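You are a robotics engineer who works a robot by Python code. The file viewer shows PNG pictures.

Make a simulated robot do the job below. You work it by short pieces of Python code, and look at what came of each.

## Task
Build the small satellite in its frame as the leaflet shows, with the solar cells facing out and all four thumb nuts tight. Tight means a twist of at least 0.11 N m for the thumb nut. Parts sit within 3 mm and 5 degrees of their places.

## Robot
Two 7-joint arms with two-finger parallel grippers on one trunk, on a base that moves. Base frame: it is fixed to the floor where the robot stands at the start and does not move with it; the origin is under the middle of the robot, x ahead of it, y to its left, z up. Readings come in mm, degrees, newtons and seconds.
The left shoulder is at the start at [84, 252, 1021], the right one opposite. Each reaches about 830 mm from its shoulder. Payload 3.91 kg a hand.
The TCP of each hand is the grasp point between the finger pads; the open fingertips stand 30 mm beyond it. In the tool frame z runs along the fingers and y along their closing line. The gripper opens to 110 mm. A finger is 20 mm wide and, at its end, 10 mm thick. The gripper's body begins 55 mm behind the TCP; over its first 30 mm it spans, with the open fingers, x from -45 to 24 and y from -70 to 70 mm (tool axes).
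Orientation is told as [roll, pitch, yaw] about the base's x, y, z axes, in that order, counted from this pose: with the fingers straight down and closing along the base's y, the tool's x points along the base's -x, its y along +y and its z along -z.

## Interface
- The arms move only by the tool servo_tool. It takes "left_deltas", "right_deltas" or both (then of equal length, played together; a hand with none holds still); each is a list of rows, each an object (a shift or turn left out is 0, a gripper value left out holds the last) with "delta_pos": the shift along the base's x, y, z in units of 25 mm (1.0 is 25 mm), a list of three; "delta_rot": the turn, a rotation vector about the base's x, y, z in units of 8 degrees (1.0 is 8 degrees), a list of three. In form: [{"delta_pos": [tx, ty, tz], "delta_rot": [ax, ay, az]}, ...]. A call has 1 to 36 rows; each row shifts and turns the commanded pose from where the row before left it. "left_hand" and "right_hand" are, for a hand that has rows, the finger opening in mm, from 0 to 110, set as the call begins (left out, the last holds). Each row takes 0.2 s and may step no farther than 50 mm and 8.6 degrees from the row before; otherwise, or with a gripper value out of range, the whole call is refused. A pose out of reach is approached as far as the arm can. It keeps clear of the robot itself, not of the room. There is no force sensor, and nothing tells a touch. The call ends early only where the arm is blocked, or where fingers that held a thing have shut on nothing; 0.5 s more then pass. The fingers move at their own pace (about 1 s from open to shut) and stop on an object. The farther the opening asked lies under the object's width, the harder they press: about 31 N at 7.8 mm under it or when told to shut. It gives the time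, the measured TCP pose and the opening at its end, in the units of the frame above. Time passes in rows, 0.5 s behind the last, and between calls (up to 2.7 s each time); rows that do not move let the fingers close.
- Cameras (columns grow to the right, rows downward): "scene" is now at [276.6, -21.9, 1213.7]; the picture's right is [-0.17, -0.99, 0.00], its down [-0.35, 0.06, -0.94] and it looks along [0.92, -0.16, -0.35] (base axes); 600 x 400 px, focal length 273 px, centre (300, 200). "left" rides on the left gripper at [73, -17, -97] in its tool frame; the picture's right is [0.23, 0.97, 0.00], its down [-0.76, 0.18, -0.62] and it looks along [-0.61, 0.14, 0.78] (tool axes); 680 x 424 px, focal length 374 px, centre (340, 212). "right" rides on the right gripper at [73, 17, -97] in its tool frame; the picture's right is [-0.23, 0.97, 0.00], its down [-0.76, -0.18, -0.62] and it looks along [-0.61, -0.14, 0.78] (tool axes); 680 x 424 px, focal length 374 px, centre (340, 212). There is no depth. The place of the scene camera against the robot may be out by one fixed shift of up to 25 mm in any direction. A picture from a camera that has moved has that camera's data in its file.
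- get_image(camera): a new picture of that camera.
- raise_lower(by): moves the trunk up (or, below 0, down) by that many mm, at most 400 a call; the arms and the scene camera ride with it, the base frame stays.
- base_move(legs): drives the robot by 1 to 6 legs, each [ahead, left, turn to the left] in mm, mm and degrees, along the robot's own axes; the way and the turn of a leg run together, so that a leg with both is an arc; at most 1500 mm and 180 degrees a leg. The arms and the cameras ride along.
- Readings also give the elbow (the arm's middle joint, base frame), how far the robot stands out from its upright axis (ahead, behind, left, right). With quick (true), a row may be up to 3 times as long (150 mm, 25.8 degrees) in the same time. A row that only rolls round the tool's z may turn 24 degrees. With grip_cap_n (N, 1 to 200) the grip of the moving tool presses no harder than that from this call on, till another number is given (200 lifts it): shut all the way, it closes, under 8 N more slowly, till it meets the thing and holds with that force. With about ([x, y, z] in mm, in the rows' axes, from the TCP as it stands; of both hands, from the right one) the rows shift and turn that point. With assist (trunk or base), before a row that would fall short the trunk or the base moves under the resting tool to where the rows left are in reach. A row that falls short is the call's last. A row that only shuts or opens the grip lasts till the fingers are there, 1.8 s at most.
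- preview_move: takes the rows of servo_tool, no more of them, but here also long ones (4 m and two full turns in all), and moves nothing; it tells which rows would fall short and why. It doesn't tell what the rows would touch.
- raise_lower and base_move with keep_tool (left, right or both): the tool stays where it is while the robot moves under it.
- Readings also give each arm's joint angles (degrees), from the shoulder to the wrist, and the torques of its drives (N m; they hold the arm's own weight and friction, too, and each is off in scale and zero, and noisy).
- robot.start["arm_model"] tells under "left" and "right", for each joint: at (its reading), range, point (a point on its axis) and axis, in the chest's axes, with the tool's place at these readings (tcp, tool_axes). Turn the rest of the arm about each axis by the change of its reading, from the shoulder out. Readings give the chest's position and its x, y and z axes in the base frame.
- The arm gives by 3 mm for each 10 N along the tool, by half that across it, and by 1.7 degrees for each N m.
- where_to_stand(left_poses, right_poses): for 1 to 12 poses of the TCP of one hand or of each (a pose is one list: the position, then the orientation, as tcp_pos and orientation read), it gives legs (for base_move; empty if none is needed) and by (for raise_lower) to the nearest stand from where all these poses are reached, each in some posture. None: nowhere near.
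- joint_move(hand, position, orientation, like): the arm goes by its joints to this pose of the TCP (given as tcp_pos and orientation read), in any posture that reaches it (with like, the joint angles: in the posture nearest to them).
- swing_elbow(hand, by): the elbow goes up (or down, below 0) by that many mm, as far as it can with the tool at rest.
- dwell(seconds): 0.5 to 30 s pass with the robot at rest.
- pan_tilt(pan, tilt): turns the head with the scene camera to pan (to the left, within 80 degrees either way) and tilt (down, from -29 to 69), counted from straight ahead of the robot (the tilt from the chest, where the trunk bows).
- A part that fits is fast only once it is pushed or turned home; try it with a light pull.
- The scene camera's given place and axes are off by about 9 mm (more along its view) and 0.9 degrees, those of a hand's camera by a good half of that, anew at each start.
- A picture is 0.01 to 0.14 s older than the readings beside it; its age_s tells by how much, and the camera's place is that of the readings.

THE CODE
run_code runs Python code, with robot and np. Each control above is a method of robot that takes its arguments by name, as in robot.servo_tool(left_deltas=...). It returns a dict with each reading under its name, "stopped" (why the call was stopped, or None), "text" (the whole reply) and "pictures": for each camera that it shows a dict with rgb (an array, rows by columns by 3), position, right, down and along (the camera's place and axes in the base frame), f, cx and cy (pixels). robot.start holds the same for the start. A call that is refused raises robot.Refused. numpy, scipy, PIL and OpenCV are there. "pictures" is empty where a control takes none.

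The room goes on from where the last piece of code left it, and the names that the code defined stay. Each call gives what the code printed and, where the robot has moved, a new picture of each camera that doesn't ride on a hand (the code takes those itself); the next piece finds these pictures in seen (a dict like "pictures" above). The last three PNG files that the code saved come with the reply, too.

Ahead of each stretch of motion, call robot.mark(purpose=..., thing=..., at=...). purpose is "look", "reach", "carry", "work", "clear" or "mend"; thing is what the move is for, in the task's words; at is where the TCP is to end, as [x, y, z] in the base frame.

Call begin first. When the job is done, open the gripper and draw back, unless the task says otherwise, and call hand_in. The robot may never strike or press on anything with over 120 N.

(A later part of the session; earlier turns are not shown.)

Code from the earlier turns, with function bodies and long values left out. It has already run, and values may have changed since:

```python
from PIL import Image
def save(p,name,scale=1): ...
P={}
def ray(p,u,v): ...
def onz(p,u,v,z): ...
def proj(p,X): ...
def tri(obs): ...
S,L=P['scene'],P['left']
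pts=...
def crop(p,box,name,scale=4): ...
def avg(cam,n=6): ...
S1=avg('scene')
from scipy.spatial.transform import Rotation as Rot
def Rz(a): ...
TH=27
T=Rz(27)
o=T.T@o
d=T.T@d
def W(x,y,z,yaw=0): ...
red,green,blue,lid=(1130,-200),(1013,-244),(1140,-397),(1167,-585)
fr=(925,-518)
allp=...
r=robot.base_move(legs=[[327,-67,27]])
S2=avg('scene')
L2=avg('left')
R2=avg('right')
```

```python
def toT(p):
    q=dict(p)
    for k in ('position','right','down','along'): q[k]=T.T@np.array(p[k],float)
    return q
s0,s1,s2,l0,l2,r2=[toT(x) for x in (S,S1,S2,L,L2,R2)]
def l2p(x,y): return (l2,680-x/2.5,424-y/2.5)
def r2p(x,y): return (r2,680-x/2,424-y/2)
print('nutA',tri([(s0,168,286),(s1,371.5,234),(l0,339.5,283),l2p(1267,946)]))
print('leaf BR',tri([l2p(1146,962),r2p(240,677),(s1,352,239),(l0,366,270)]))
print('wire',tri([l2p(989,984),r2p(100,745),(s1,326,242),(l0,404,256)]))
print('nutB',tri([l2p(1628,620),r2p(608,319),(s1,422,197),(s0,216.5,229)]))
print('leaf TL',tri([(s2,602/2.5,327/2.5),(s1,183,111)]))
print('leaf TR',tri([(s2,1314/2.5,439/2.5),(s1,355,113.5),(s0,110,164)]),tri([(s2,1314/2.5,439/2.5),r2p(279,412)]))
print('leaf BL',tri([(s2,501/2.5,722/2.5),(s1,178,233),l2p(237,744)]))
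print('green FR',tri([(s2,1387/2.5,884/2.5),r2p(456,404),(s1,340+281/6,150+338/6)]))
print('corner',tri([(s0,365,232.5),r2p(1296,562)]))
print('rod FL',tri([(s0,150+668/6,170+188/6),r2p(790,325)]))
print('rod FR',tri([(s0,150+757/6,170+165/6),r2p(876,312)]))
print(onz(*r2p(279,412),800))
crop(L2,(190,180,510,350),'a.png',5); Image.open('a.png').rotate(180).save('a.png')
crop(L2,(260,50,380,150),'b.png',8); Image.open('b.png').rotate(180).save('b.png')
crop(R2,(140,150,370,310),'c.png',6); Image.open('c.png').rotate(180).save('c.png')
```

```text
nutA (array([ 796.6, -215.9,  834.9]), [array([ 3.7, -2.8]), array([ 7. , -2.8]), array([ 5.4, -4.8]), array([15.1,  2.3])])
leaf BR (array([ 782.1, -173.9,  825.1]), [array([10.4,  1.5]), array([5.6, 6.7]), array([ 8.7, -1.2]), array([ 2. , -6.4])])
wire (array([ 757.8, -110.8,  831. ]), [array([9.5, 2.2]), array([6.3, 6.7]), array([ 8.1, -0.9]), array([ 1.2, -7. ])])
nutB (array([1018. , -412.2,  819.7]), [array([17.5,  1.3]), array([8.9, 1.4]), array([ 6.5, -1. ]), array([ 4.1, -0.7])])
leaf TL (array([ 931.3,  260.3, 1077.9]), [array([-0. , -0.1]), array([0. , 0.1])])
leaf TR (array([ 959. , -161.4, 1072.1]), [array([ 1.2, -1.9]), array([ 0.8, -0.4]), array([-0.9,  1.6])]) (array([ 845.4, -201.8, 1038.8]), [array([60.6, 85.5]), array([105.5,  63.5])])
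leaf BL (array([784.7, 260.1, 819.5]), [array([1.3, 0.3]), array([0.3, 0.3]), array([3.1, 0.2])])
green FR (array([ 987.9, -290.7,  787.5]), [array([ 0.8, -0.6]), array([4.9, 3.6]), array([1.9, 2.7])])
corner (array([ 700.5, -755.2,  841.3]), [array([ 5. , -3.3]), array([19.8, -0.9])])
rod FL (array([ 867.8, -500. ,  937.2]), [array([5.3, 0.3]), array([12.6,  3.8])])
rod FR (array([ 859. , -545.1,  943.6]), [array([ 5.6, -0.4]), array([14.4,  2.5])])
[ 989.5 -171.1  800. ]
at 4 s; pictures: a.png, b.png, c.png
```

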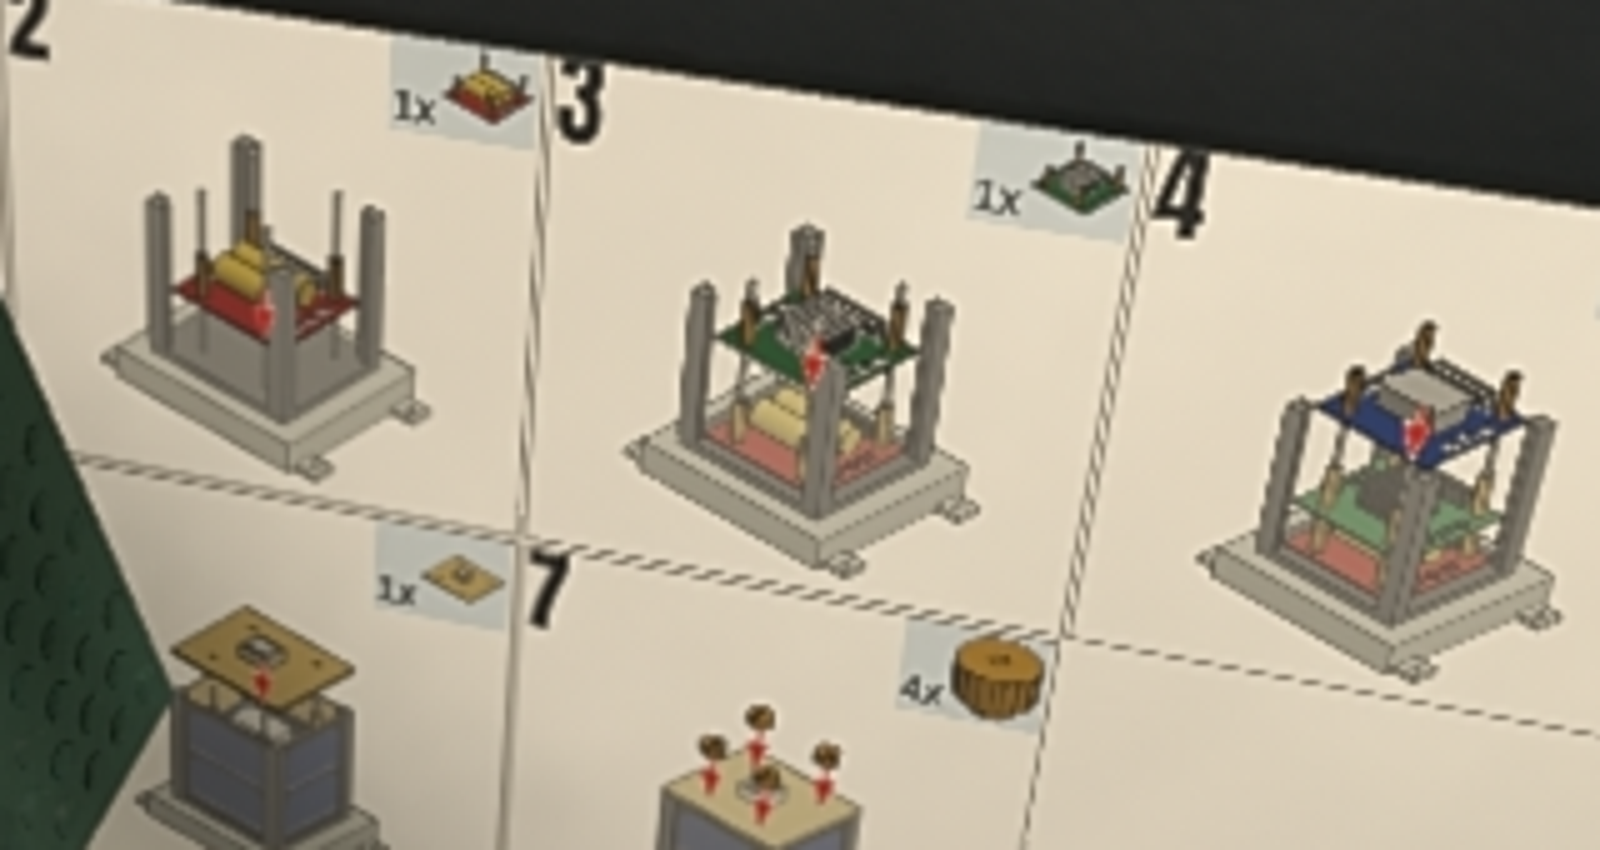

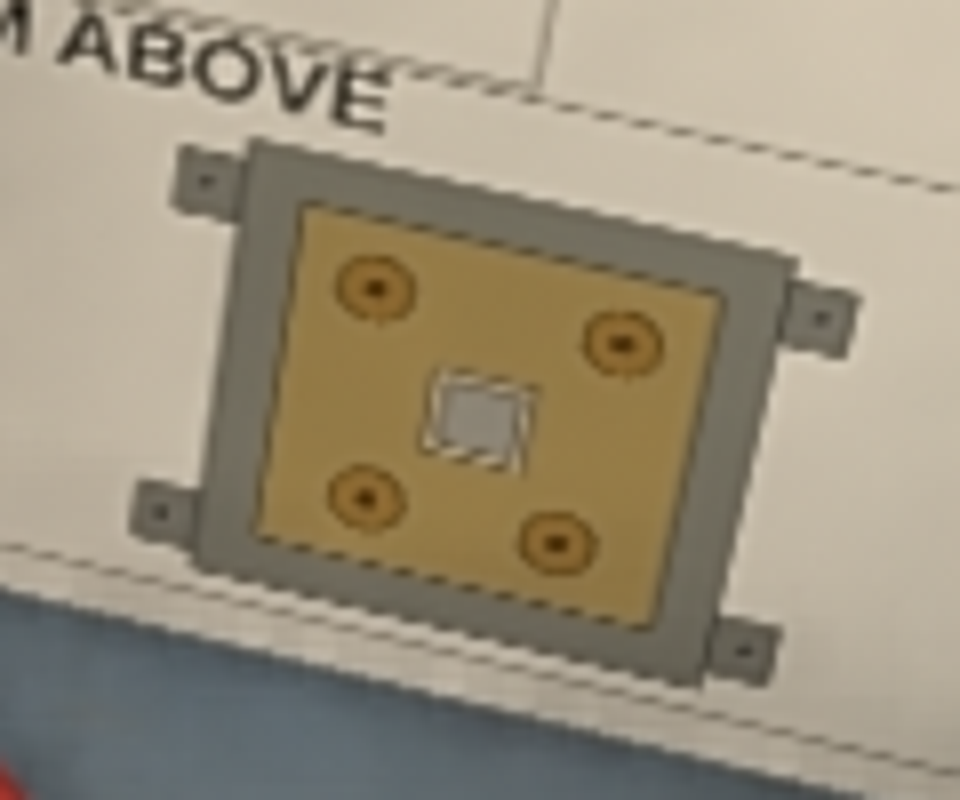

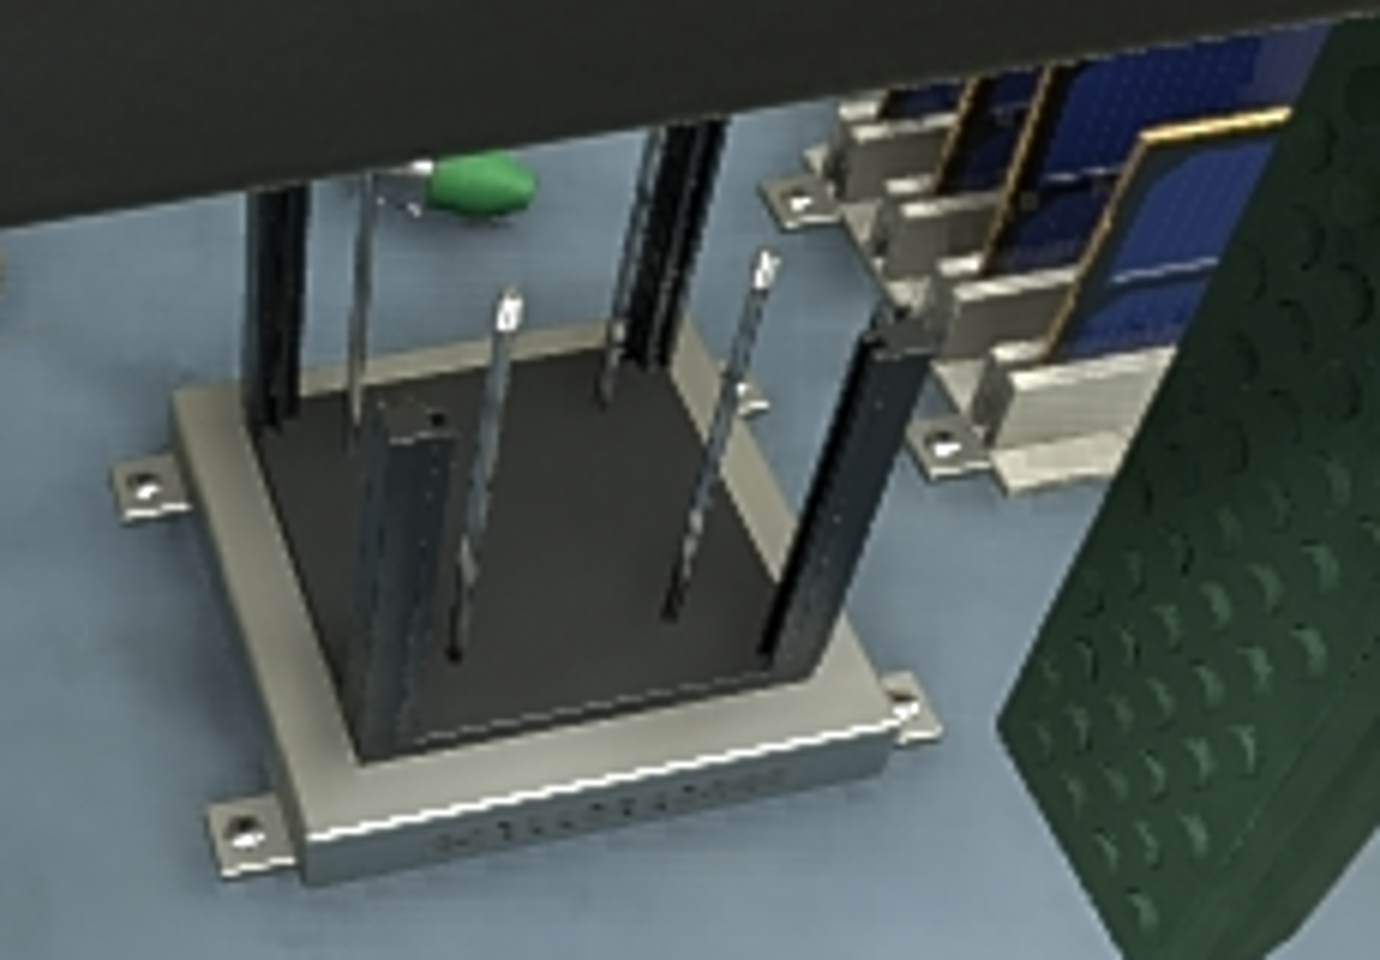

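```python
from scipy.spatial.transform import Slerp
from scipy.optimize import least_squares
import cv2
R0=np.array([[-1,0,0],[0,1,0],[0,0,-1.]])
ST={}
def upd(r):
    if 'right_tcp_pos' in r: ST.update({k:v for k,v in r.items() if k!='pictures'})
    return r
upd(r)
def pose(h='right',st=None):
    st=st or ST
    return T.T@np.array(st[h+'_tcp_pos'],float), T.T@Rot.from_euler('xyz',st[h+'_orientation'],degrees=True).as_matrix()@R0
def ori(yaw=0,pitch=0,roll=0): return Rot.from_euler('xyz',[roll,pitch,yaw],degrees=True).as_matrix()@R0
def eul(R): return Rot.from_matrix(R@R0.T).as_euler('xyz',degrees=True)
def show(h='right'):
    p,R=pose(h)
    with np.printoptions(precision=2):
        print('t',ST['t'],h,p,eul(R),'w',ST[h+'_width'],'stopped',ST['stopped'])
        print('   q',ST[h+'_joint angles'],'tau',ST[h+'_joint torques'],'elbow',np.round(T.T@np.array(ST[h+'_elbow'])),'chest',np.round(T.T@np.array(ST['chest position'])))
def mkrows(p0,Rs,wps,step=35,rstep=8,blend=40,ease=True,laststep=None):
    # wps: list of (pos,R or None); returns rows on a corner-rounded path
    ps=[np.array(p0,float)];Rl=[Rs]
    for p,R in wps: ps.append(np.array(p,float)); Rl.append(Rl[-1] if R is None else R)
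    dur=[max(np.linalg.norm(ps[i+1]-ps[i])/step,np.degrees(Rot.from_matrix(Rl[i+1]@Rl[i].T).magnitude())/rstep,1e-6) for i in range(len(ps)-1)]
    ts=np.r_[0,np.cumsum(dur)]
    sl=Slerp(ts,Rot.from_matrix(Rl)); ps=np.array(ps)
    def lin(t): return np.array([np.interp(t,ts,ps[:,k]) for k in range(3)])
    def at(t):
        for i in range(1,len(ps)-1):
            la=np.linalg.norm(ps[i]-ps[i-1]);lb=np.linalg.norm(ps[i+1]-ps[i])
            if min(la,lb)<1e-3 or blend<=0: continue
            ta=dur[i-1]*min(.5,blend/la);tb=dur[i]*min(.5,blend/lb)
            if ts[i]-ta<t<ts[i]+tb:
                s=(t-ts[i]+ta)/(ta+tb)
                return (1-s)**2*lin(ts[i]-ta)+2*s*(1-s)*ps[i]+s*s*lin(ts[i]+tb)
        return lin(t)
    D=ts[-1]
    if ease and D>1.5:
        n=int(np.ceil(D+1.2)); w=np.ones(n); w[0]=.5; w[-1]=.35
    else:
        n=max(1,int(np.ceil(D))); w=np.ones(n)
    tt=np.clip(np.r_[0,np.cumsum(w)]/w.sum()*D,0,D)
    rows=[]
    for a,b in zip(tt[:-1],tt[1:]):
        dp=T@(at(b)-at(a))/25
        dr=T@(sl(b)*sl(a).inv()).as_rotvec(degrees=True)/8
        rows.append({'delta_pos':[float(x) for x in dp],'delta_rot':[float(x) for x in dr]})
    return rows
CMD={}
def go(wps,h='right',w=None,pre=False,frm=None,hold=0,cap=None,quiet=False,**kw):
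    p0,Rs=frm if frm is not None else pose(h)
    rows=mkrows(p0,Rs,wps,**kw)+[{'delta_pos':[0,0,0]}]*hold
    if pre:
        r=robot.preview_move(**{h+'_deltas':rows}); print(len(rows),r['text']); return r
    a={h+'_deltas':rows}
    if w is not None: a[h+'_hand']=w
    if cap is not None: a['grip_cap_n']=cap
    r=upd(robot.servo_tool(**a))
    Rl=Rs
    for p,R in wps: Rl=Rl if R is None else R
    CMD[h]=(np.array(wps[-1][0],float),Rl)
    if not quiet: show(h)
    if r['stopped']: print('STOPPED',r['text'])
    return r
def mark(purpose,thing,at): robot.mark(purpose=purpose,thing=thing,at=[float(x) for x in T@np.array(at,float)])
show('left');show('right')
b=T.T@np.array(ST['robot x, y, heading'][:2]+[0]);print(b)
go([(b+[320,330,1170],ori(0))],h='left',pre=True)
```

```text
t 4.0 left [ 727.66  -67.96 1151.2 ] [ 0.   0.  -0.1] w 110.0 stopped None
   q [155.7, 19.5, -73.3, 88.3, -58.4, 115.2, -99.5] tau [16.21, -1.56, 7.2, -3.17, 0.14, -0.14, -0.02] elbow [ 653.  196. 1198.] chest [ 368. -142. 1033.]
t 4.0 right [ 647.59 -399.55 1134.  ] [ 0.1  0.  -0.1] w 110.0 stopped None
   q [27.9, 134.5, 45.8, 113.6, 144.5, -96.4, 48.7] tau [7.64, 5.67, 4.56, -4.97, 0.05, -0.03, 0.0] elbow [ 435. -616. 1265.] chest [ 368. -142. 1033.]
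[ 300.1 -144.     0. ]
10 left hand would fall short: row 6, 7, 8, 9, 10 (row 6: joint 1, 6 at its end (1 is at the shoulder); short by 6.0 mm and 0.0 degrees; another posture of the arm reaches the last pose; with assist the robot looks for a place from which the rows are in reach)
at 4 s; pictures: scene
```

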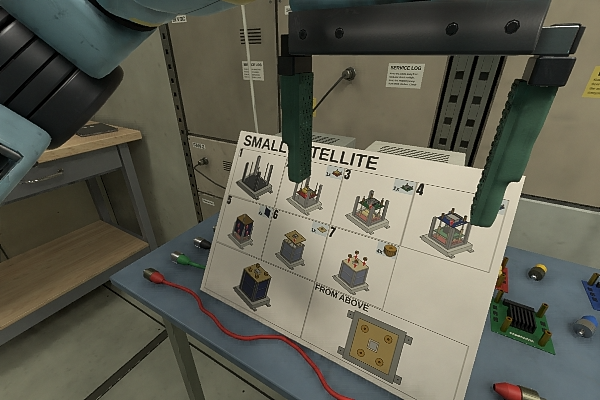

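```python
for tgt,R in [([400,300,1160],ori(0,-20)),([400,300,1150],ori(0,0,-20)),([380,280,1150],ori(0,-15,-10)),([426,260,1140],ori(0))]:
    go([(b+tgt,R)],h='left',pre=True)
AM=robot.start['arm_model']
def fk(q,h='right'):
    m=AM[h]; R=np.eye(3); t=np.zeros(3); pts=[]
    for i in range(7):
        a=np.array(m['axis'][i]);a/=np.linalg.norm(a);p=np.array(m['point'][i])
        pts.append(R@p+t)
        Ri=Rot.from_rotvec(a*np.radians(q[i]-m['at'][i])).as_matrix()
        t=t+R@(p-Ri@p); R=R@Ri
    return R@np.array(m['tcp'])+t, R@np.array(m['tool_axes']).T, np.array(pts)
def chest(st=None):
    st=st or ST
    return T.T@np.array(st['chest position']), T.T@np.array(st['chest axes']).T
def ik(p,R,q0,h='right',ch=None,wq=0.02):
    cp,cR=ch or chest(); rg=np.array(AM[h]['range'])
    pl=cR.T@(np.array(p)-cp); Rl=cR.T@R
    def f(q):
        a,b_,_=fk(q,h); return np.r_[a-pl,3*Rot.from_matrix(b_@Rl.T).as_rotvec(degrees=True),wq*(q-q0)]
    s=least_squares(f,np.clip(q0,rg[:,0]+2.01,rg[:,1]-2.01),bounds=(rg[:,0]+2,rg[:,1]-2),max_nfev=60)
    return s.x,np.linalg.norm(s.fun[:6]),cp+cR@fk(s.x,h)[2][3]
cp,cR=chest(); a,Rr,_=fk(ST['right_joint angles']); print(cp+cR@a,eul(cR@Rr))
for bx,by in [(530,-260),(500,-220),(480,-180)]:
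    ch=(cp+[bx-300,by+144,0],cR); q=np.array(ST['right_joint angles']); print(bx,by)
    for nm,p,yaw in [('fr hi',(905,-515,1000),0),('red hi',(1105,-200,980),0),('red',(1105,-200,850),0),('red90',(1105,-200,850),90),('fr',(905,-515,880),0),('lid',(1140,-580,850),0),('rack',(930,-680,920),90),('rack hi',(930,-680,1040),90),('front',(855,-515,1040),90),('nutC',(810,-655,845),0),('fr hi',(905,-515,1000),0),('nutA',(805,-215,845),0)]:
        q,e,el=ik(p,ori(yaw),q,ch=ch); print('  ',nm,q,round(e,1),el)
```

```text
8 every row is in reach
8 every row is in reach
8 every row is in reach
7 every row is in reach
[ 647.2 -400.2 1134.9] [ 0. -0. -0.]
530 -260
   fr hi [ 17.2 131.4  38.8 127.9 130.2 -77.4  53.8] 0.0 [ 707.1 -746.8 1238.2]
   red hi [-41.  145.   90.  106.1 100.1 -60.4  72.5] 148.2 [ 895.3 -676.  1094. ]
   red [-56.9 145.   90.  107.7  85.  -57.2  73.8] 143.9 [ 904.3 -676.  1014.3]
   red90 [-56.9 145.   90.  107.7  85.  -57.2 -16.2] 143.9 [ 904.3 -676.  1014.3]
   fr [-41.4 115.5  84.9 136.4  99.6 -90.9  71.7] 0.0 [ 780.5 -797.2 1060.3]
   lid [-48.6 134.6  82.2  79.6  95.2 -88.   33.8] 0.0 [ 868.1 -725.8 1047.9]
   rack [ -40.2   95.6   90.4  120.7   99.4 -102.6  -52.6] 0.0 [ 674.8 -838.  1038.3]
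   rack hi [  -4.5  104.1   69.7  110.5  112.3 -113.   -52.9] 0.0 [ 691.2 -825.6 1099.5]
   front [  0.1 118.5  73.4 131.5 130.8 -97.9 -20.9] 0.0 [ 726.  -788.5 1168.4]
   nutC [-25.8  76.4  67.3 142.   94.4 -99.9  40.5] 15.0 [ 576.  -839.8  986.4]
   fr hi [-15.6 119.5  78.8 127.9 119.7 -96.9  67.3] 0.0 [ 764.1 -784.8 1138.6]
   nutA [-57.1 145.   90.  142.   86.7 -64.3 107.4] 111.5 [ 904.3 -676.  1013.2]
500 -220
   fr hi [ 15.7 127.8  35.9 121.7 126.4 -81.1  46.9] 0.0 [ 678.1 -722.  1219.9]
   red hi [-41.1 145.   90.  101.  100.  -64.6  67.2] 132.3 [ 865.4 -636.  1093.4]
   red [-56.1 145.   90.  102.7  86.2 -60.6  68.5] 127.0 [ 874.4 -636.  1018.1]
   red90 [-56.1 145.   90.  102.7  86.2 -60.6 -21.5] 127.0 [ 874.4 -636.  1018.1]
   fr [-43.9 111.3  86.7 129.7  97.9 -93.   61.1] 0.0 [ 730.8 -768.9 1049.6]
   lid [-50.5 136.7  84.5  67.1  94.1 -89.4  23.7] 0.0 [ 846.7 -676.1 1041.2]
   rack [ -42.6   97.    91.7  110.7   96.7 -102.9  -61.5] 0.0 [ 653.3 -796.3 1038.2]
   rack hi [  -6.5  105.5   68.6  100.7  107.6 -113.   -62.6] 0.0 [ 668.9 -783.1 1101.6]
   front [  -1.7  114.3   71.4  126.1  125.4 -102.4  -29.3] 0.0 [ 688.7 -761.5 1147. ]
   nutC [ -18.5   74.7   61.5  136.8   89.2 -101.8   33.9] 0.0 [ 543.5 -797.8  972.9]
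   fr hi [-13.  116.5  72.6 121.7 116.6 -98.3  57.3] 0.0 [ 719.3 -754.7 1132.5]
   nutA [-54.7 145.   90.  139.9  88.7 -70.7 105.3] 80.0 [ 874.4 -636.  1025.2]
480 -180
   fr hi [ 15.4 124.4  33.4 116.3 123.3 -84.4  40.4] 0.0 [ 654.7 -695.1 1203.7]
   red hi [-41.  145.   90.   96.4 100.  -69.2  62.6] 115.6 [ 845.3 -596.  1093.9]
   red [-55.5 145.   90.   98.2  87.3 -64.4  63.9] 109.4 [ 854.4 -596.  1021.5]
   red90 [-55.5 145.   90.   98.2  87.3 -64.4 -26.1] 109.4 [ 854.4 -596.  1021.5]
   fr [-45.8 107.7  88.2 124.   96.6 -94.5  51.9] 0.0 [ 692.9 -737.5 1042.5]
   lid [-51.8 138.9  86.1  55.2  93.1 -90.3  14.1] 0.0 [ 834.8 -625.8 1036.7]
   rack [ -44.1   98.1   92.6  101.5   94.4 -103.1  -69.8] 0.0 [ 639.4 -755.  1038. ]
   rack hi [  -8.   106.5   67.8   91.6  103.9 -113.   -71.6] 0.0 [ 655.2 -740.8 1103.3]
   front [  -2.8  110.5   70.2  121.1  121.  -106.3  -37. ] 0.0 [ 659.6 -731.6 1129.1]
   nutC [ -17.4   75.    60.9  128.4   87.7 -101.9   25.6] 0.0 [ 525.8 -758.   972.9]
   fr hi [ -12.9  113.5   70.6  116.3  113.5 -100.7   49.2] 0.0 [ 688.2 -723.7 1121.5]
   nutA [-53.3 145.   90.  137.9  90.8 -77.2 103.1] 50.9 [ 854.2 -596.  1032.2]
at 4 s; pictures: scene
```

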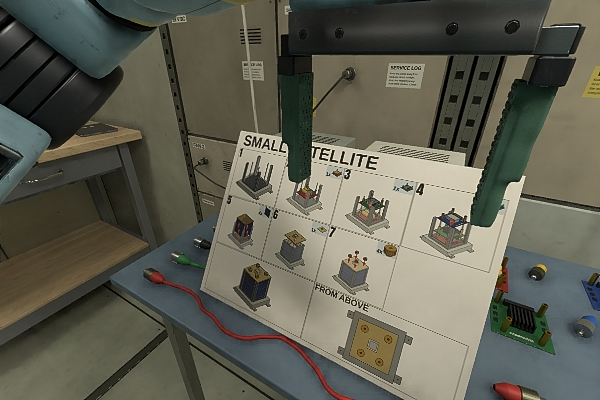

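```python
mark('clear','left hand out of the way of the satellite parts',b+[380,290,1140])
go([(b+[380,290,1140],ori(0,-15,-10))],h='left')
robot.mark(purpose="reach",thing="satellite parts on the table",at=[758,-62,1234])
r=upd(robot.raise_lower(by=100));print(r['text'])
show('left');show('right');print(chest())
```

```text
t 6.2 left [ 678.92  144.76 1139.6 ] [-10.3 -14.7   0.4] w 110.0 stopped None
   q [151.1, 61.4, -60.4, 115.2, -59.9, 113.3, -114.6] tau [11.13, -5.32, 5.54, -3.14, 0.04, -0.4, 0.04] elbow [ 543.  389. 1117.] chest [ 369. -141. 1032.]
t: 8.0
left_tcp_pos: [538.9, 438.5, 1239.4]
left_orientation: [-10.2, -14.9, 27.2]
left_width: 110.0
left_joint angles: [142.1, 59.1, -58.0, 112.1, -62.5, 115.0, -116.0]
left_joint torques: [11.71, -4.89, 5.93, -3.35, 0.11, -0.34, 0.03]
left_elbow: [306.7, 587.9, 1208.7]
right_tcp_pos: [759.4, -62.8, 1232.7]
right_orientation: [0.1, 0.0, 26.9]
right_width: 110.0
right_joint angles: [23.8, 139.2, 39.8, 110.4, 146.3, -93.9, 43.2]
right_joint torques: [8.3, 5.68, 4.72, -5.35, 0.12, -0.1, -0.02]
right_elbow: [639.0, -341.6, 1377.0]
trunk travel left (down, up): [-382.0, 133.0]
robot x, y, heading: [333.2, 8.0, 27.0]
stands out: [408.0, 298.0, 602.0, 535.0]
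chest position: [378.2, 34.1, 1126.9]
chest axes: [[0.7827, 0.3995, -0.4773], [-0.4547, 0.8907, 0.0], [0.4251, 0.2171, 0.8787]]
head pan, tilt: [30.1, 27.9]
t 8.0 left [ 679.24  146.05 1239.4 ] [-10.2 -14.9   0.2] w 110.0 stopped None
   q [142.1, 59.1, -58.0, 112.1, -62.5, 115.0, -116.0] tau [11.71, -4.89, 5.93, -3.35, 0.11, -0.34, 0.03] elbow [ 540.  385. 1209.] chest [ 352. -141. 1127.]
t 8.0 right [ 648.12 -400.72 1232.7 ] [ 0.1  0.  -0.1] w 110.0 stopped None
   q [23.8, 139.2, 39.8, 110.4, 146.3, -93.9, 43.2] tau [8.3, 5.68, 4.72, -5.35, 0.12, -0.1, -0.02] elbow [ 414. -594. 1377.] chest [ 352. -141. 1127.]
(array([ 352.5, -141.3, 1126.9]), array([[ 0.9, -0. ,  0.5],
       [ 0. ,  1. ,  0. ],
       [-0.5,  0. ,  0.9]]))
at 8 s; pictures: scene
```

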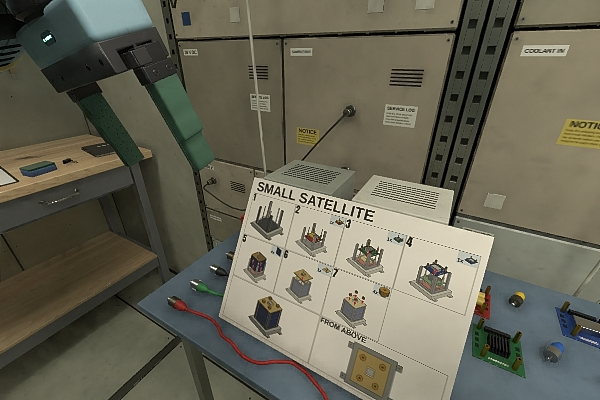

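```python
S3=avg('scene');R3=avg('right');L3=avg('left')
robot.mark(purpose="look",thing="satellite frame and parts",at=[758,-62,1234])
r=upd(robot.pan_tilt(pan=-28,tilt=66))
S4=avg('scene'); save(S4,'a.png',2.5); print({k:v for k,v in toT(S4).items() if k!='rgb'})
cp,cR=chest()
for bx,by in [(560,-290),(540,-240),(520,-200)]:
    ch=(cp+[bx-300,by+144,0],cR); q=np.array([150,60,-80,120,100,-100,50.]); print(bx,by)
    for nm,p,yaw in [('fr hi',(905,-515,1000),0),('red hi',(1105,-200,980),0),('red',(1105,-200,850),0),('red90',(1105,-200,850),90),('green',(985,-245,850),0),('fr',(905,-515,880),0),('lid',(1140,-580,850),0),('rack',(930,-680,920),90),('rack hi',(930,-680,1040),90),('front',(855,-515,1040),90),('nutC',(810,-655,845),0),('fr hi',(905,-515,1000),0),('nutA',(805,-215,845),0)]:
        q,e,el=ik(p,ori(yaw),q,ch=ch); print('  ',nm,q,round(e,1),el)
```

```text
{'position': array([ 500.5, -171.1, 1236.5]), 'right': array([-0.4, -0.9,  0. ]), 'down': array([-0.8,  0.3, -0.5]), 'along': array([ 0.4, -0.2, -0.9]), 'f': 273.0, 'cx': 300.0, 'cy': 200.0, 'age_s': 0.054}
560 -290
   fr hi [135.3  59.4 -92.3 138.2 104.8 -91.8  78.9] 0.0 [ 817.3 -810.5 1172.9]
   red hi [127.6  -7.1 -94.8  59.3 100.8 -89.6  65.9] 0.0 [ 952.8 -468.5 1166.7]
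   red [ 116.    -8.  -101.9   58.    94.1  -78.9   66. ] 0.0 [ 954.8 -463.5 1097.1]
   red90 [ 115.4   -7.9 -100.9   58.    93.   -79.5  -24. ] 0.0 [ 954.7 -464.1 1094.3]
   green [ 115.9    6.5 -100.4   97.5   86.   -79.7   91.6] 0.0 [ 963.4 -547.6 1096.9]
   fr [ 121.2   59.  -103.8  139.2   82.2  -81.5   80.7] 0.0 [ 826.8 -809.4 1119.6]
   lid [ 116.4   44.  -100.2   83.6   89.8  -78.3   39.8] 0.0 [ 889.6 -749.3 1102.5]
   rack [122.4  85.5 -95.6 128.8  89.2 -88.5 -46.7] 0.0 [ 686.  -868.8 1118.3]
   rack hi [ 134.9   82.5  -85.5  124.9  104.  -105.6  -45.5] 0.0 [ 699.9 -865.3 1140.4]
   front [141.8  60.2 -87.3 142.  117.5 -95.3  -6.6] 9.6 [ 805.2 -813.3 1194.5]
   nutC [ 133.1   98.  -125.1  142.    78.4  -80.3   45.3] 25.4 [ 613.5 -872.4 1095.2]
   fr hi [ 148.9   58.2 -107.3  138.2  107.1  -84.5   76.8] 0.0 [ 807.  -807.  1210.8]
   nutA [ 122.1   -7.5 -107.3  118.9   84.4  -72.7  126.7] 0.0 [ 956.  -467.2 1129.1]
540 -240
   fr hi [134.8  67.5 -92.8 134.3 103.  -94.4  67.1] 0.0 [ 759.2 -785.4 1159.5]
   red hi [127.1   0.2 -94.4  63.6  99.6 -90.   63.1] 0.0 [ 939.4 -460.5 1165. ]
   red [ 115.8   -0.6 -100.8   62.4   92.6  -79.2   63.1] 0.0 [ 941.8 -455.8 1096.3]
   red90 [ 115.4   -0.6 -100.1   62.4   91.9  -79.6  -26.8] 0.0 [ 941.7 -456.2 1094.3]
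   green [114.7  14.9 -98.9 100.9  84.5 -81.   86.8] 0.0 [ 938.3 -545.8 1090.9]
   fr [ 118.7   67.7 -100.4  135.3   82.7  -82.8   68. ] 0.0 [ 763.6 -786.1 1112.4]
   lid [114.3  45.5 -96.8  75.4  89.6 -79.7  30.2] 0.0 [ 863.6 -705.9 1095.1]
   rack [119.5  87.4 -92.4 120.   89.3 -88.8 -57.3] 0.0 [ 655.2 -820.5 1117. ]
   rack hi [ 131.1   84.3  -82.8  116.3  100.2 -107.1  -56.3] 0.0 [ 670.5 -817.6 1134.8]
   front [ 135.6   70.7  -81.7  141.1  112.9 -100.6  -17. ] 0.0 [ 740.8 -793.6 1162. ]
   nutC [ 117.6  103.6 -108.7  140.8   74.8  -77.6   38.8] 0.0 [ 559.5 -819.6 1108.6]
   fr hi [136.9  67.5 -95.1 134.3 103.3 -93.6  66.9] 0.0 [ 758.2 -785.3 1163.8]
   nutA [ 110.8    5.3 -100.8  125.6   77.1  -85.3  121.6] 0.0 [ 940.3 -490.6 1067.1]
520 -200
   fr hi [134.4  72.  -93.3 129.1 101.3 -96.1  57.6] 0.0 [ 716.8 -756.7 1151.6]
   red hi [126.6   4.9 -94.1  64.   98.7 -90.5  58.9] 0.0 [ 921.  -447.8 1162.5]
   red [115.5   4.1 -99.9  62.9  91.9 -79.6  58.9] 0.0 [ 923.3 -443.4 1094.6]
   red90 [115.2   4.2 -99.4  62.9  91.4 -79.9 -31. ] 0.0 [ 923.2 -443.7 1093.1]
   green [114.1  21.  -98.  101.6  84.  -81.5  81.4] 0.0 [ 910.2 -540.5 1088.6]
   fr [117.4  72.5 -98.4 130.1  83.7 -83.   58.1] 0.0 [ 718.7 -757.7 1110.6]
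   lid [113.1  44.6 -94.8  65.6  90.  -80.5  21.2] 0.0 [ 846.6 -661.7 1090.5]
   rack [117.9  86.9 -90.7 111.4  89.5 -88.8 -65.5] 0.0 [ 638.1 -780.1 1116.6]
   rack hi [ 129.2   83.9  -81.8  107.8   97.1 -107.6  -64.8] 0.0 [ 653.2 -777.1 1133.7]
   front [ 132.7   76.2  -80.4  136.2  109.6 -103.4  -27.3] 0.0 [ 693.8 -765.5 1148.8]
   nutC [ 116.9  104.  -106.1  132.8   78.1  -76.9   30.2] 0.0 [ 537.8 -779.4 1110.6]
   fr hi [135.   72.  -93.9 129.1 101.4 -95.9  57.6] 0.0 [ 716.5 -756.6 1152.6]
   nutA [108.6  14.4 -98.9 129.4  75.4 -87.5 116.1] 0.0 [ 914.1 -503.  1056.1]
at 10 s; pictures: scene, a.png
```

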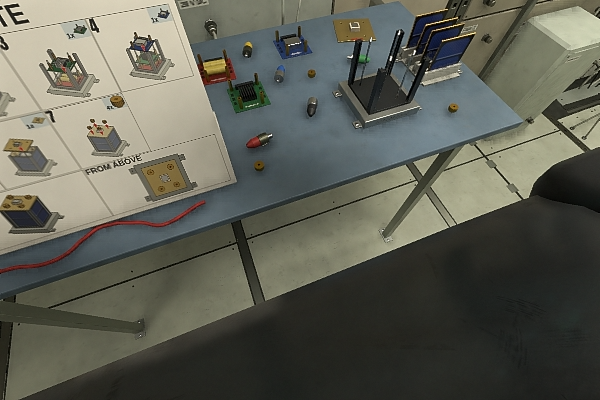

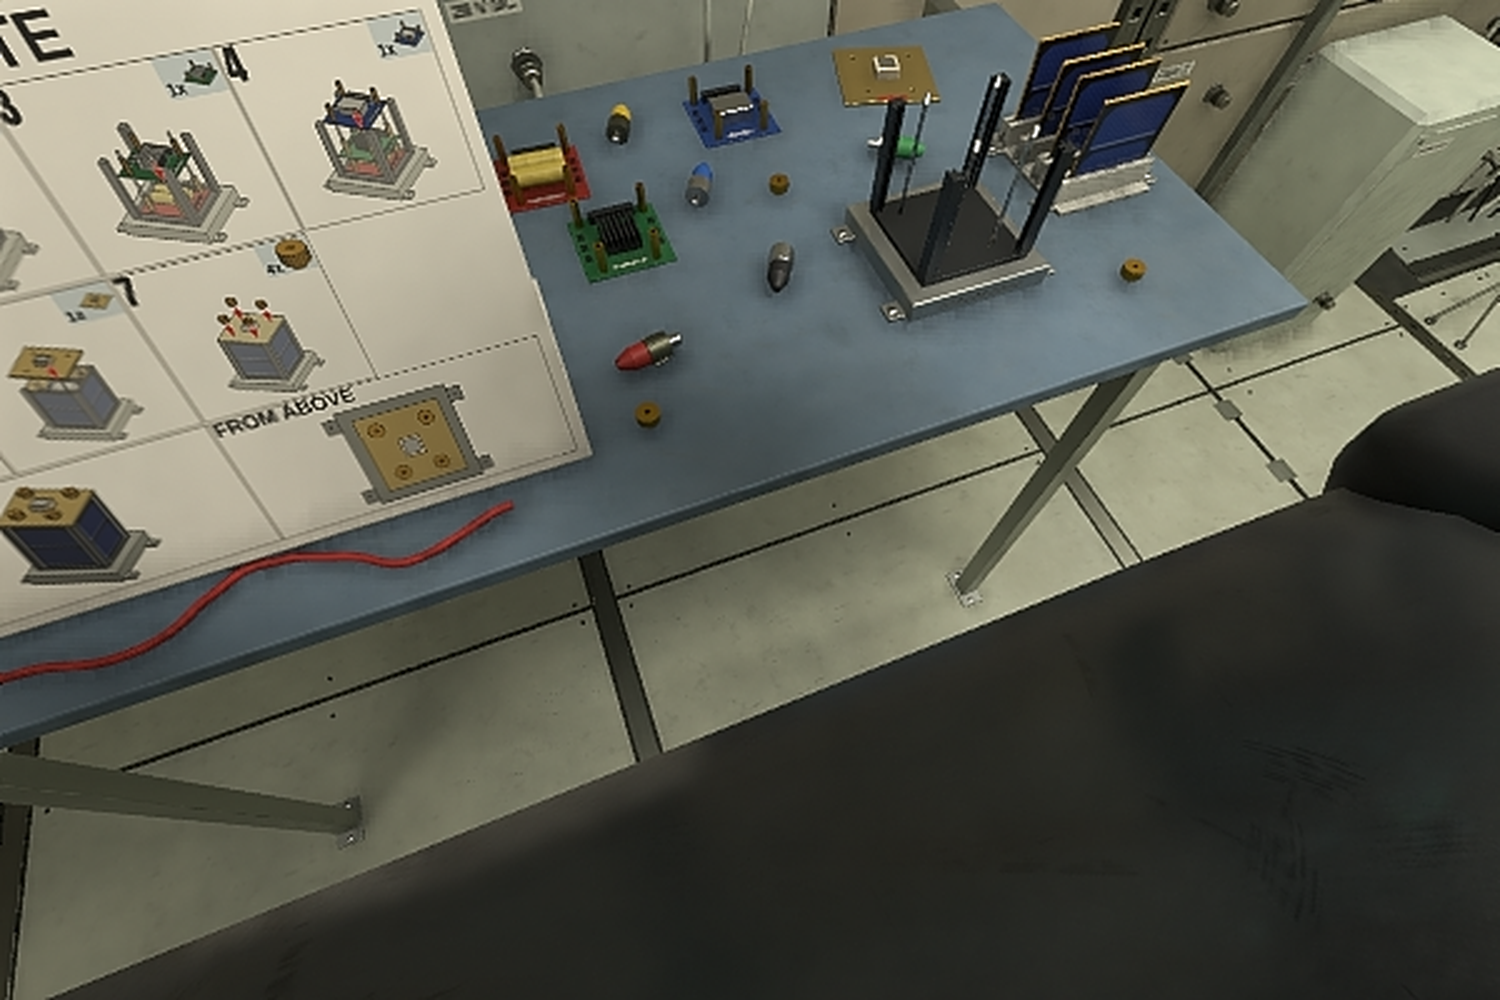

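```python
mark('reach','satellite parts on the table',[853,-472,1233])
t0=ST['t']
r=upd(robot.base_move(legs=[[205,-72,0]]));print(r['text'],ST['t']-t0)
show()
S5=avg('scene');R5=avg('right');L5=avg('left');ST5=dict(ST)
save(S5,'a.png',2.5)
def saveh(p,name,s=2): Image.fromarray(p['rgb'].astype(np.uint8)).rotate(180).resize((int(680*s),int(424*s)),Image.LANCZOS).save(name)
saveh(R5,'b.png')
```

```text
t: 11.8
left_tcp_pos: [752.5, 467.7, 1240.4]
left_orientation: [-10.2, -15.0, 27.2]
left_width: 110.0
left_joint angles: [142.2, 59.1, -57.9, 112.2, -62.5, 115.0, -115.9]
left_joint torques: [11.26, -4.6, 5.6, -3.1, 0.0, -0.5, -0.02]
left_elbow: [518.9, 617.1, 1210.8]
right_tcp_pos: [973.1, -33.5, 1235.0]
right_orientation: [0.1, -0.1, 26.9]
right_width: 110.0
right_joint angles: [23.8, 139.2, 39.9, 110.4, 146.3, -93.9, 43.2]
right_joint torques: [7.73, 5.19, 4.46, -5.04, 0.01, 0.02, 0.0]
right_elbow: [854.7, -316.0, 1375.9]
trunk travel left (down, up): [-381.0, 134.0]
robot x, y, heading: [548.0, 41.1, 26.8]
stands out: [407.0, 298.0, 602.0, 535.0]
chest position: [590.6, 63.0, 1126.6]
chest axes: [[0.7829, 0.3996, -0.4769], [-0.4547, 0.8907, -0.0001], [0.4247, 0.2169, 0.879]]
head pan, tilt: [-21.1, 61.6] 2.200000000000001
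t 11.8 right [ 851.83 -471.63 1235.  ] [ 0.1 -0.1 -0.1] w 110.0 stopped None
   q [23.8, 139.2, 39.9, 110.4, 146.3, -93.9, 43.2] tau [7.73, 5.19, 4.46, -5.04, 0.01, 0.02, 0.0] elbow [ 618. -670. 1376.] chest [ 555. -212. 1127.]
at 12 s; pictures: scene, a.png, b.png
```

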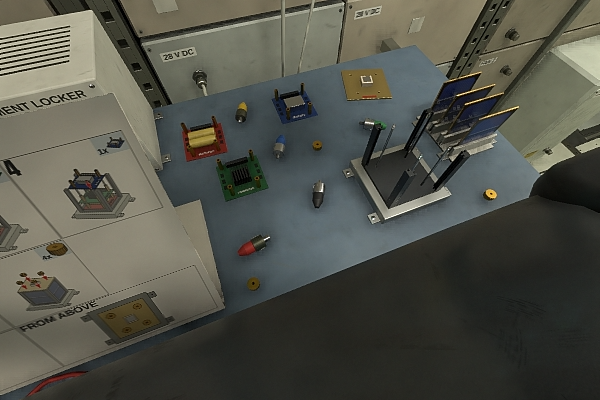

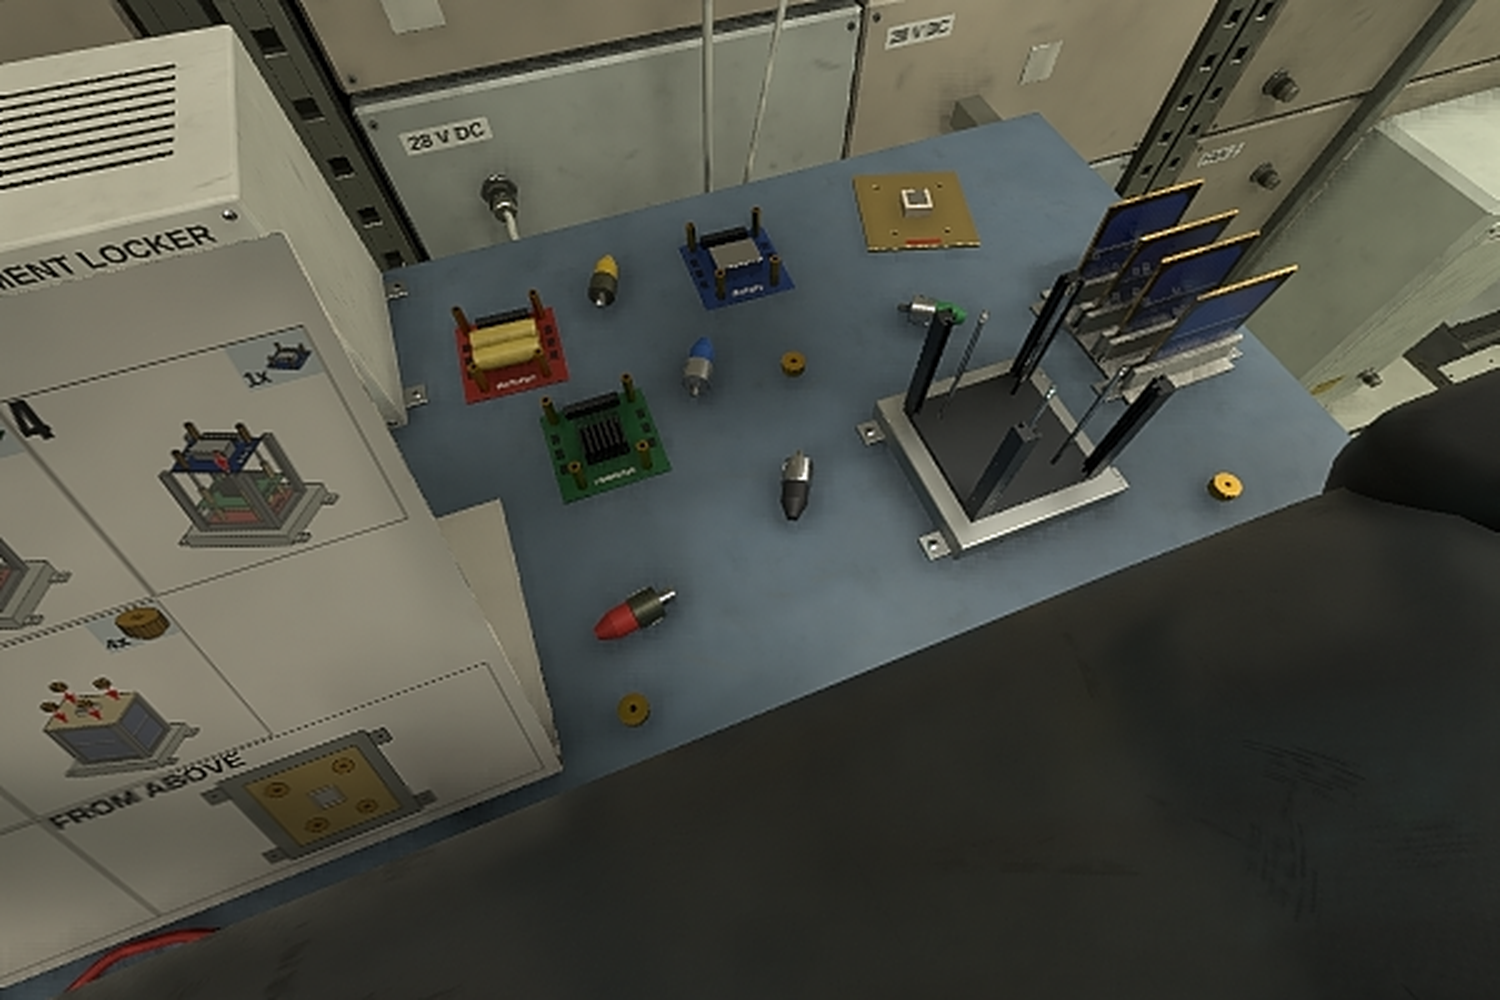

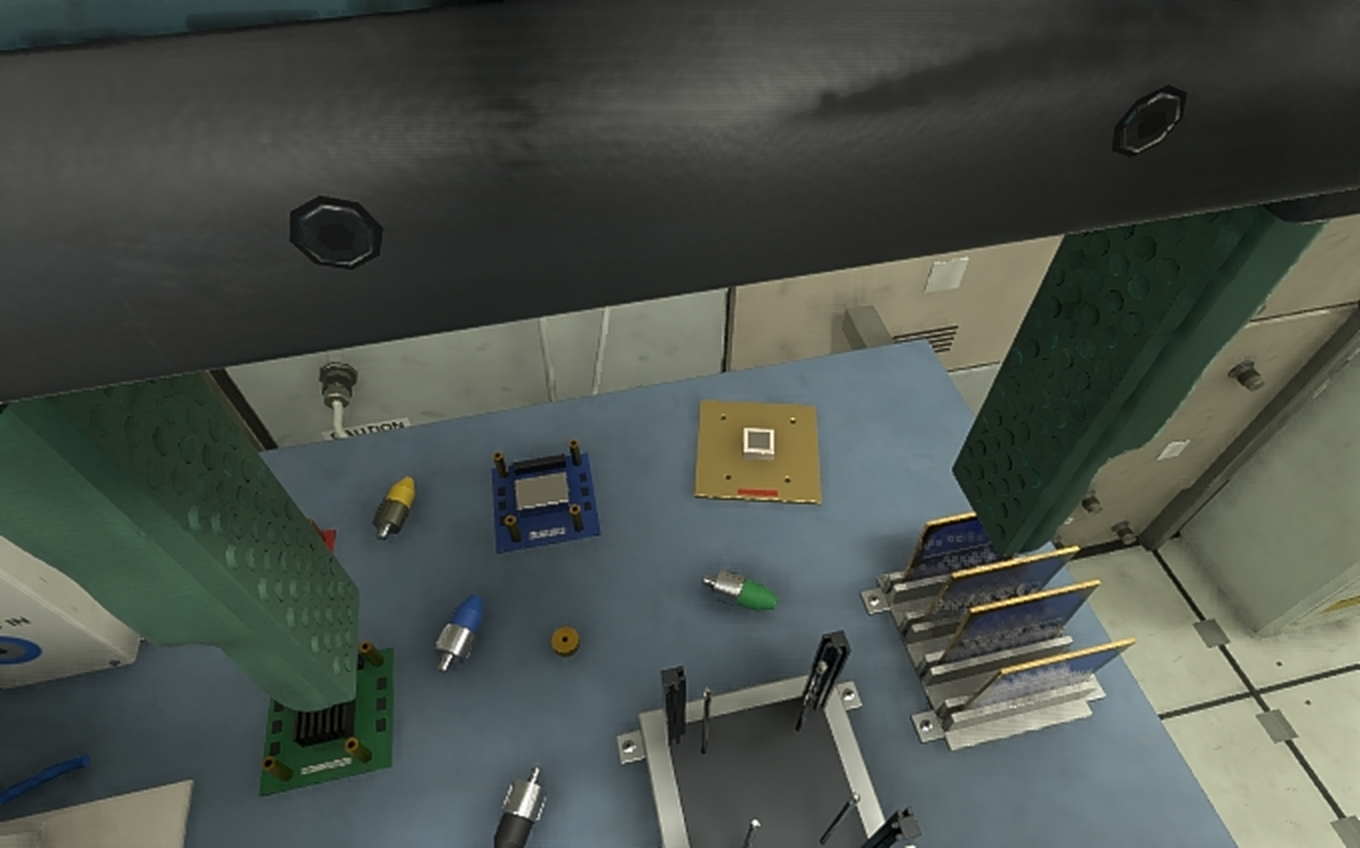

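```python
s3,s4,s5,r3,r5=[toT(x) for x in (S3,S4,S5,R3,R5)]
def hp(p,x,y,s=2): return (p,680-x/s,424-y/s)
def sp(p,x,y,s=2.5): return (p,x/s,y/s)
print('nutB',tri([hp(r5,565,638),hp(r2,608,314)]),tri([sp(s4,779,180),sp(s5,794,360)]))
print('greenFR',tri([hp(r5,392,767),hp(r2,456,404)]),tri([sp(s4,677,261),sp(s5,672,470)]))
print('ear BL',tri([hp(r5,629,747),hp(r2,668,391)]),tri([sp(s4,843,235),sp(s5,868,433)]))
print('rodFL',tri([hp(r5,755,822),hp(r2,790,325)]))
for z in (810,):
    print('red',onz(*sp(s5,467,403),z),onz(*sp(s5,568,380),z),onz(*sp(s5,553,307),z))
    print('locker',onz(*sp(s5,405,425),z),onz(*sp(s5,385,275),z),onz(*hp(r5,135,662),z))
    print('leafbase',onz(*sp(s5,499,500),z),onz(*hp(r5,192,782),z))
print('leafTR',tri([sp(s5,284,233),(s3,494,235),(s2,1314/2.5,439/2.5)]))
print('lockerTR',tri([sp(s5,238,196),(s3,451,224)]))
q,e,el=ik((835,-490,1060),ori(0),np.array([140,72,-93,129,101,-96,57.]));print(q,e,el)
saveh(R3,'a.png')
```

```text
nutB (array([ 994.9, -423.9,  840.6]), [array([-0.2, -0. ]), array([0.2, 0. ])]) (array([1020.2, -400.9,  816.8]), [array([ 0.3, -0. ]), array([-0.4,  0. ])])
greenFR (array([ 940.3, -305.9,  829.7]), [array([-0.1,  0. ]), array([0., 0.])]) (array([ 965.8, -281.5,  805.1]), [array([0.2, 0. ]), array([-0.3, -0. ])])
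ear BL (array([ 918.3, -453.3,  829.6]), [array([-0.2, -0. ]), array([0.2, 0. ])]) (array([ 942.9, -431.3,  805.7]), [array([-0.3,  0.1]), array([ 0.3, -0.1])])
rodFL (array([ 837.9, -502.3,  958.7]), [array([-0.1, -0. ]), array([ 0.2, -0. ])])
red [1076.6 -152.8  810. ] [1070.4 -230.7  810. ] [1150.3 -237.5  810. ]
locker [1072.9 -105.5  810. ] [1239.  -110.5  810. ] [1060.  -121.5  810. ]
leafbase [ 983.2 -159.2  810. ] [ 966.6 -174.4  810. ]
leafTR (array([ 948.6, -158.8, 1071.3]), [array([-2.9, -2.3]), array([1. , 0.8]), array([-0.6,  1.3])])
lockerTR (array([1076.3, -108.6, 1004.8]), [array([0.7, 0.9]), array([ 0. , -0.6])])
[145.4  68.6 -90.1 136.2 115.1 -99.9  69.9] 0.003189481960617716 [ 706.  -762.8 1184.8]
at 12 s; pictures: a.png
```

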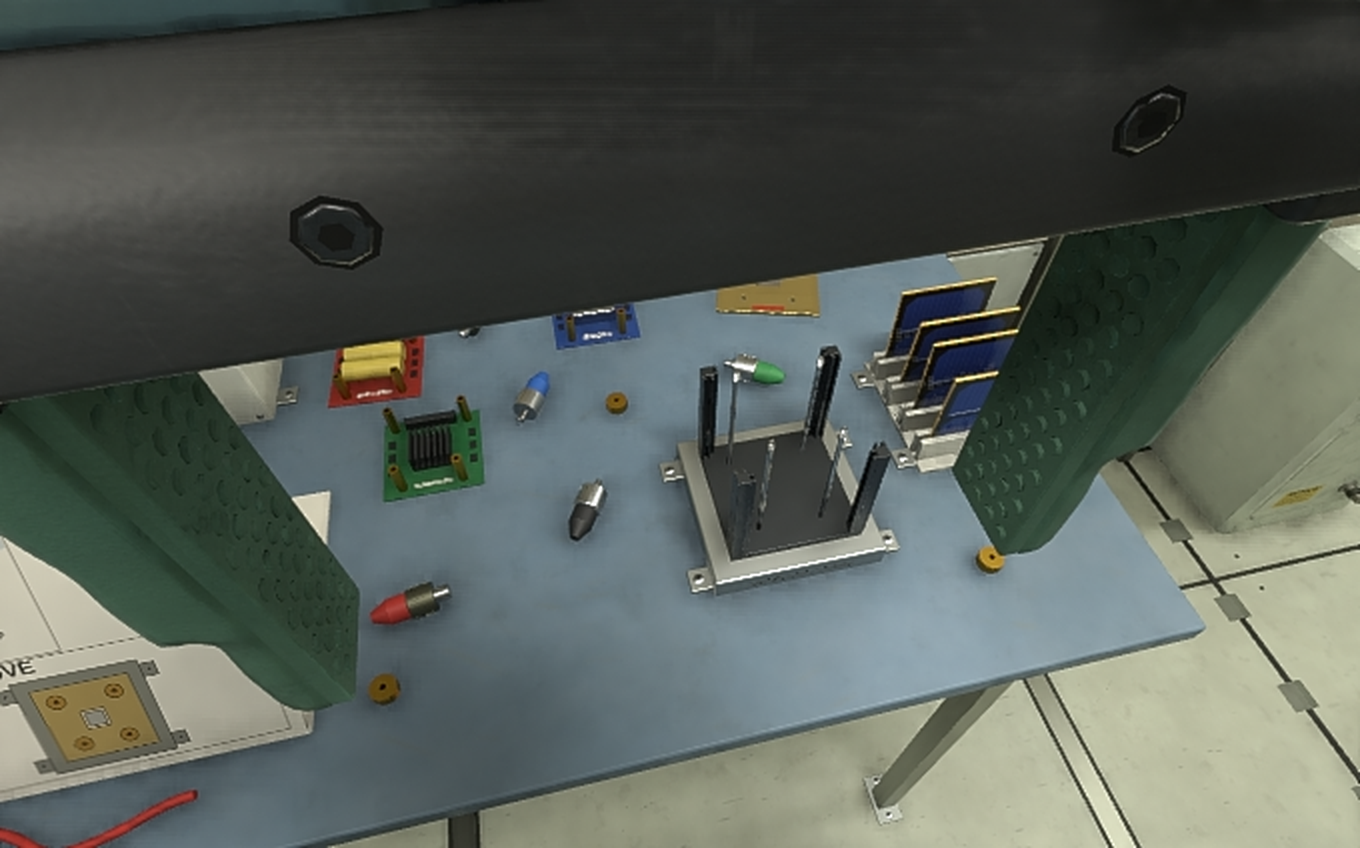

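```python
tg=np.array([815,-495,1085.])
q,e,el=ik(tg,ori(0),np.array([145,72,-90,129,111,-100,67.]));print(q,e,el)
mark('reach','red board',tg)
r=upd(robot.joint_move(hand='right',position=list(map(float,T@tg)),orientation=[0,0,27],like=list(map(float,q))))
show()
V={}
def snap(name,n=5,scene=True):
    V[name]=toT(avg('right',n)); V[name]['tcp']=pose(); V[name]['st']=dict(ST)
    if scene: V['s_'+name]=toT(avg('scene',n))
    return V[name]
for nm,p in [('r2',r2),('r3',r3),('r5',r5)]: V[nm]=p
v=snap('f1'); saveh(v,'a.png'); save(V['s_f1'],'b.png',2.5)
```

```text
[ 149.1   70.   -87.3  137.1  120.8 -103.    71. ] 0.0016899901106541624 [ 694.3 -766.4 1190.8]
t 17.1 right [ 815.02 -495.18 1084.4 ] [ 0.   0.3 -0.2] w 110.0 stopped None
   q [145.3, 69.5, -82.7, 136.9, 121.0, -104.5, 72.2] tau [8.87, -3.94, 5.64, -3.0, 0.01, -0.03, -0.04] elbow [ 703. -766. 1182.] chest [ 556. -213. 1125.]
at 17 s; pictures: scene, a.png, b.png
```

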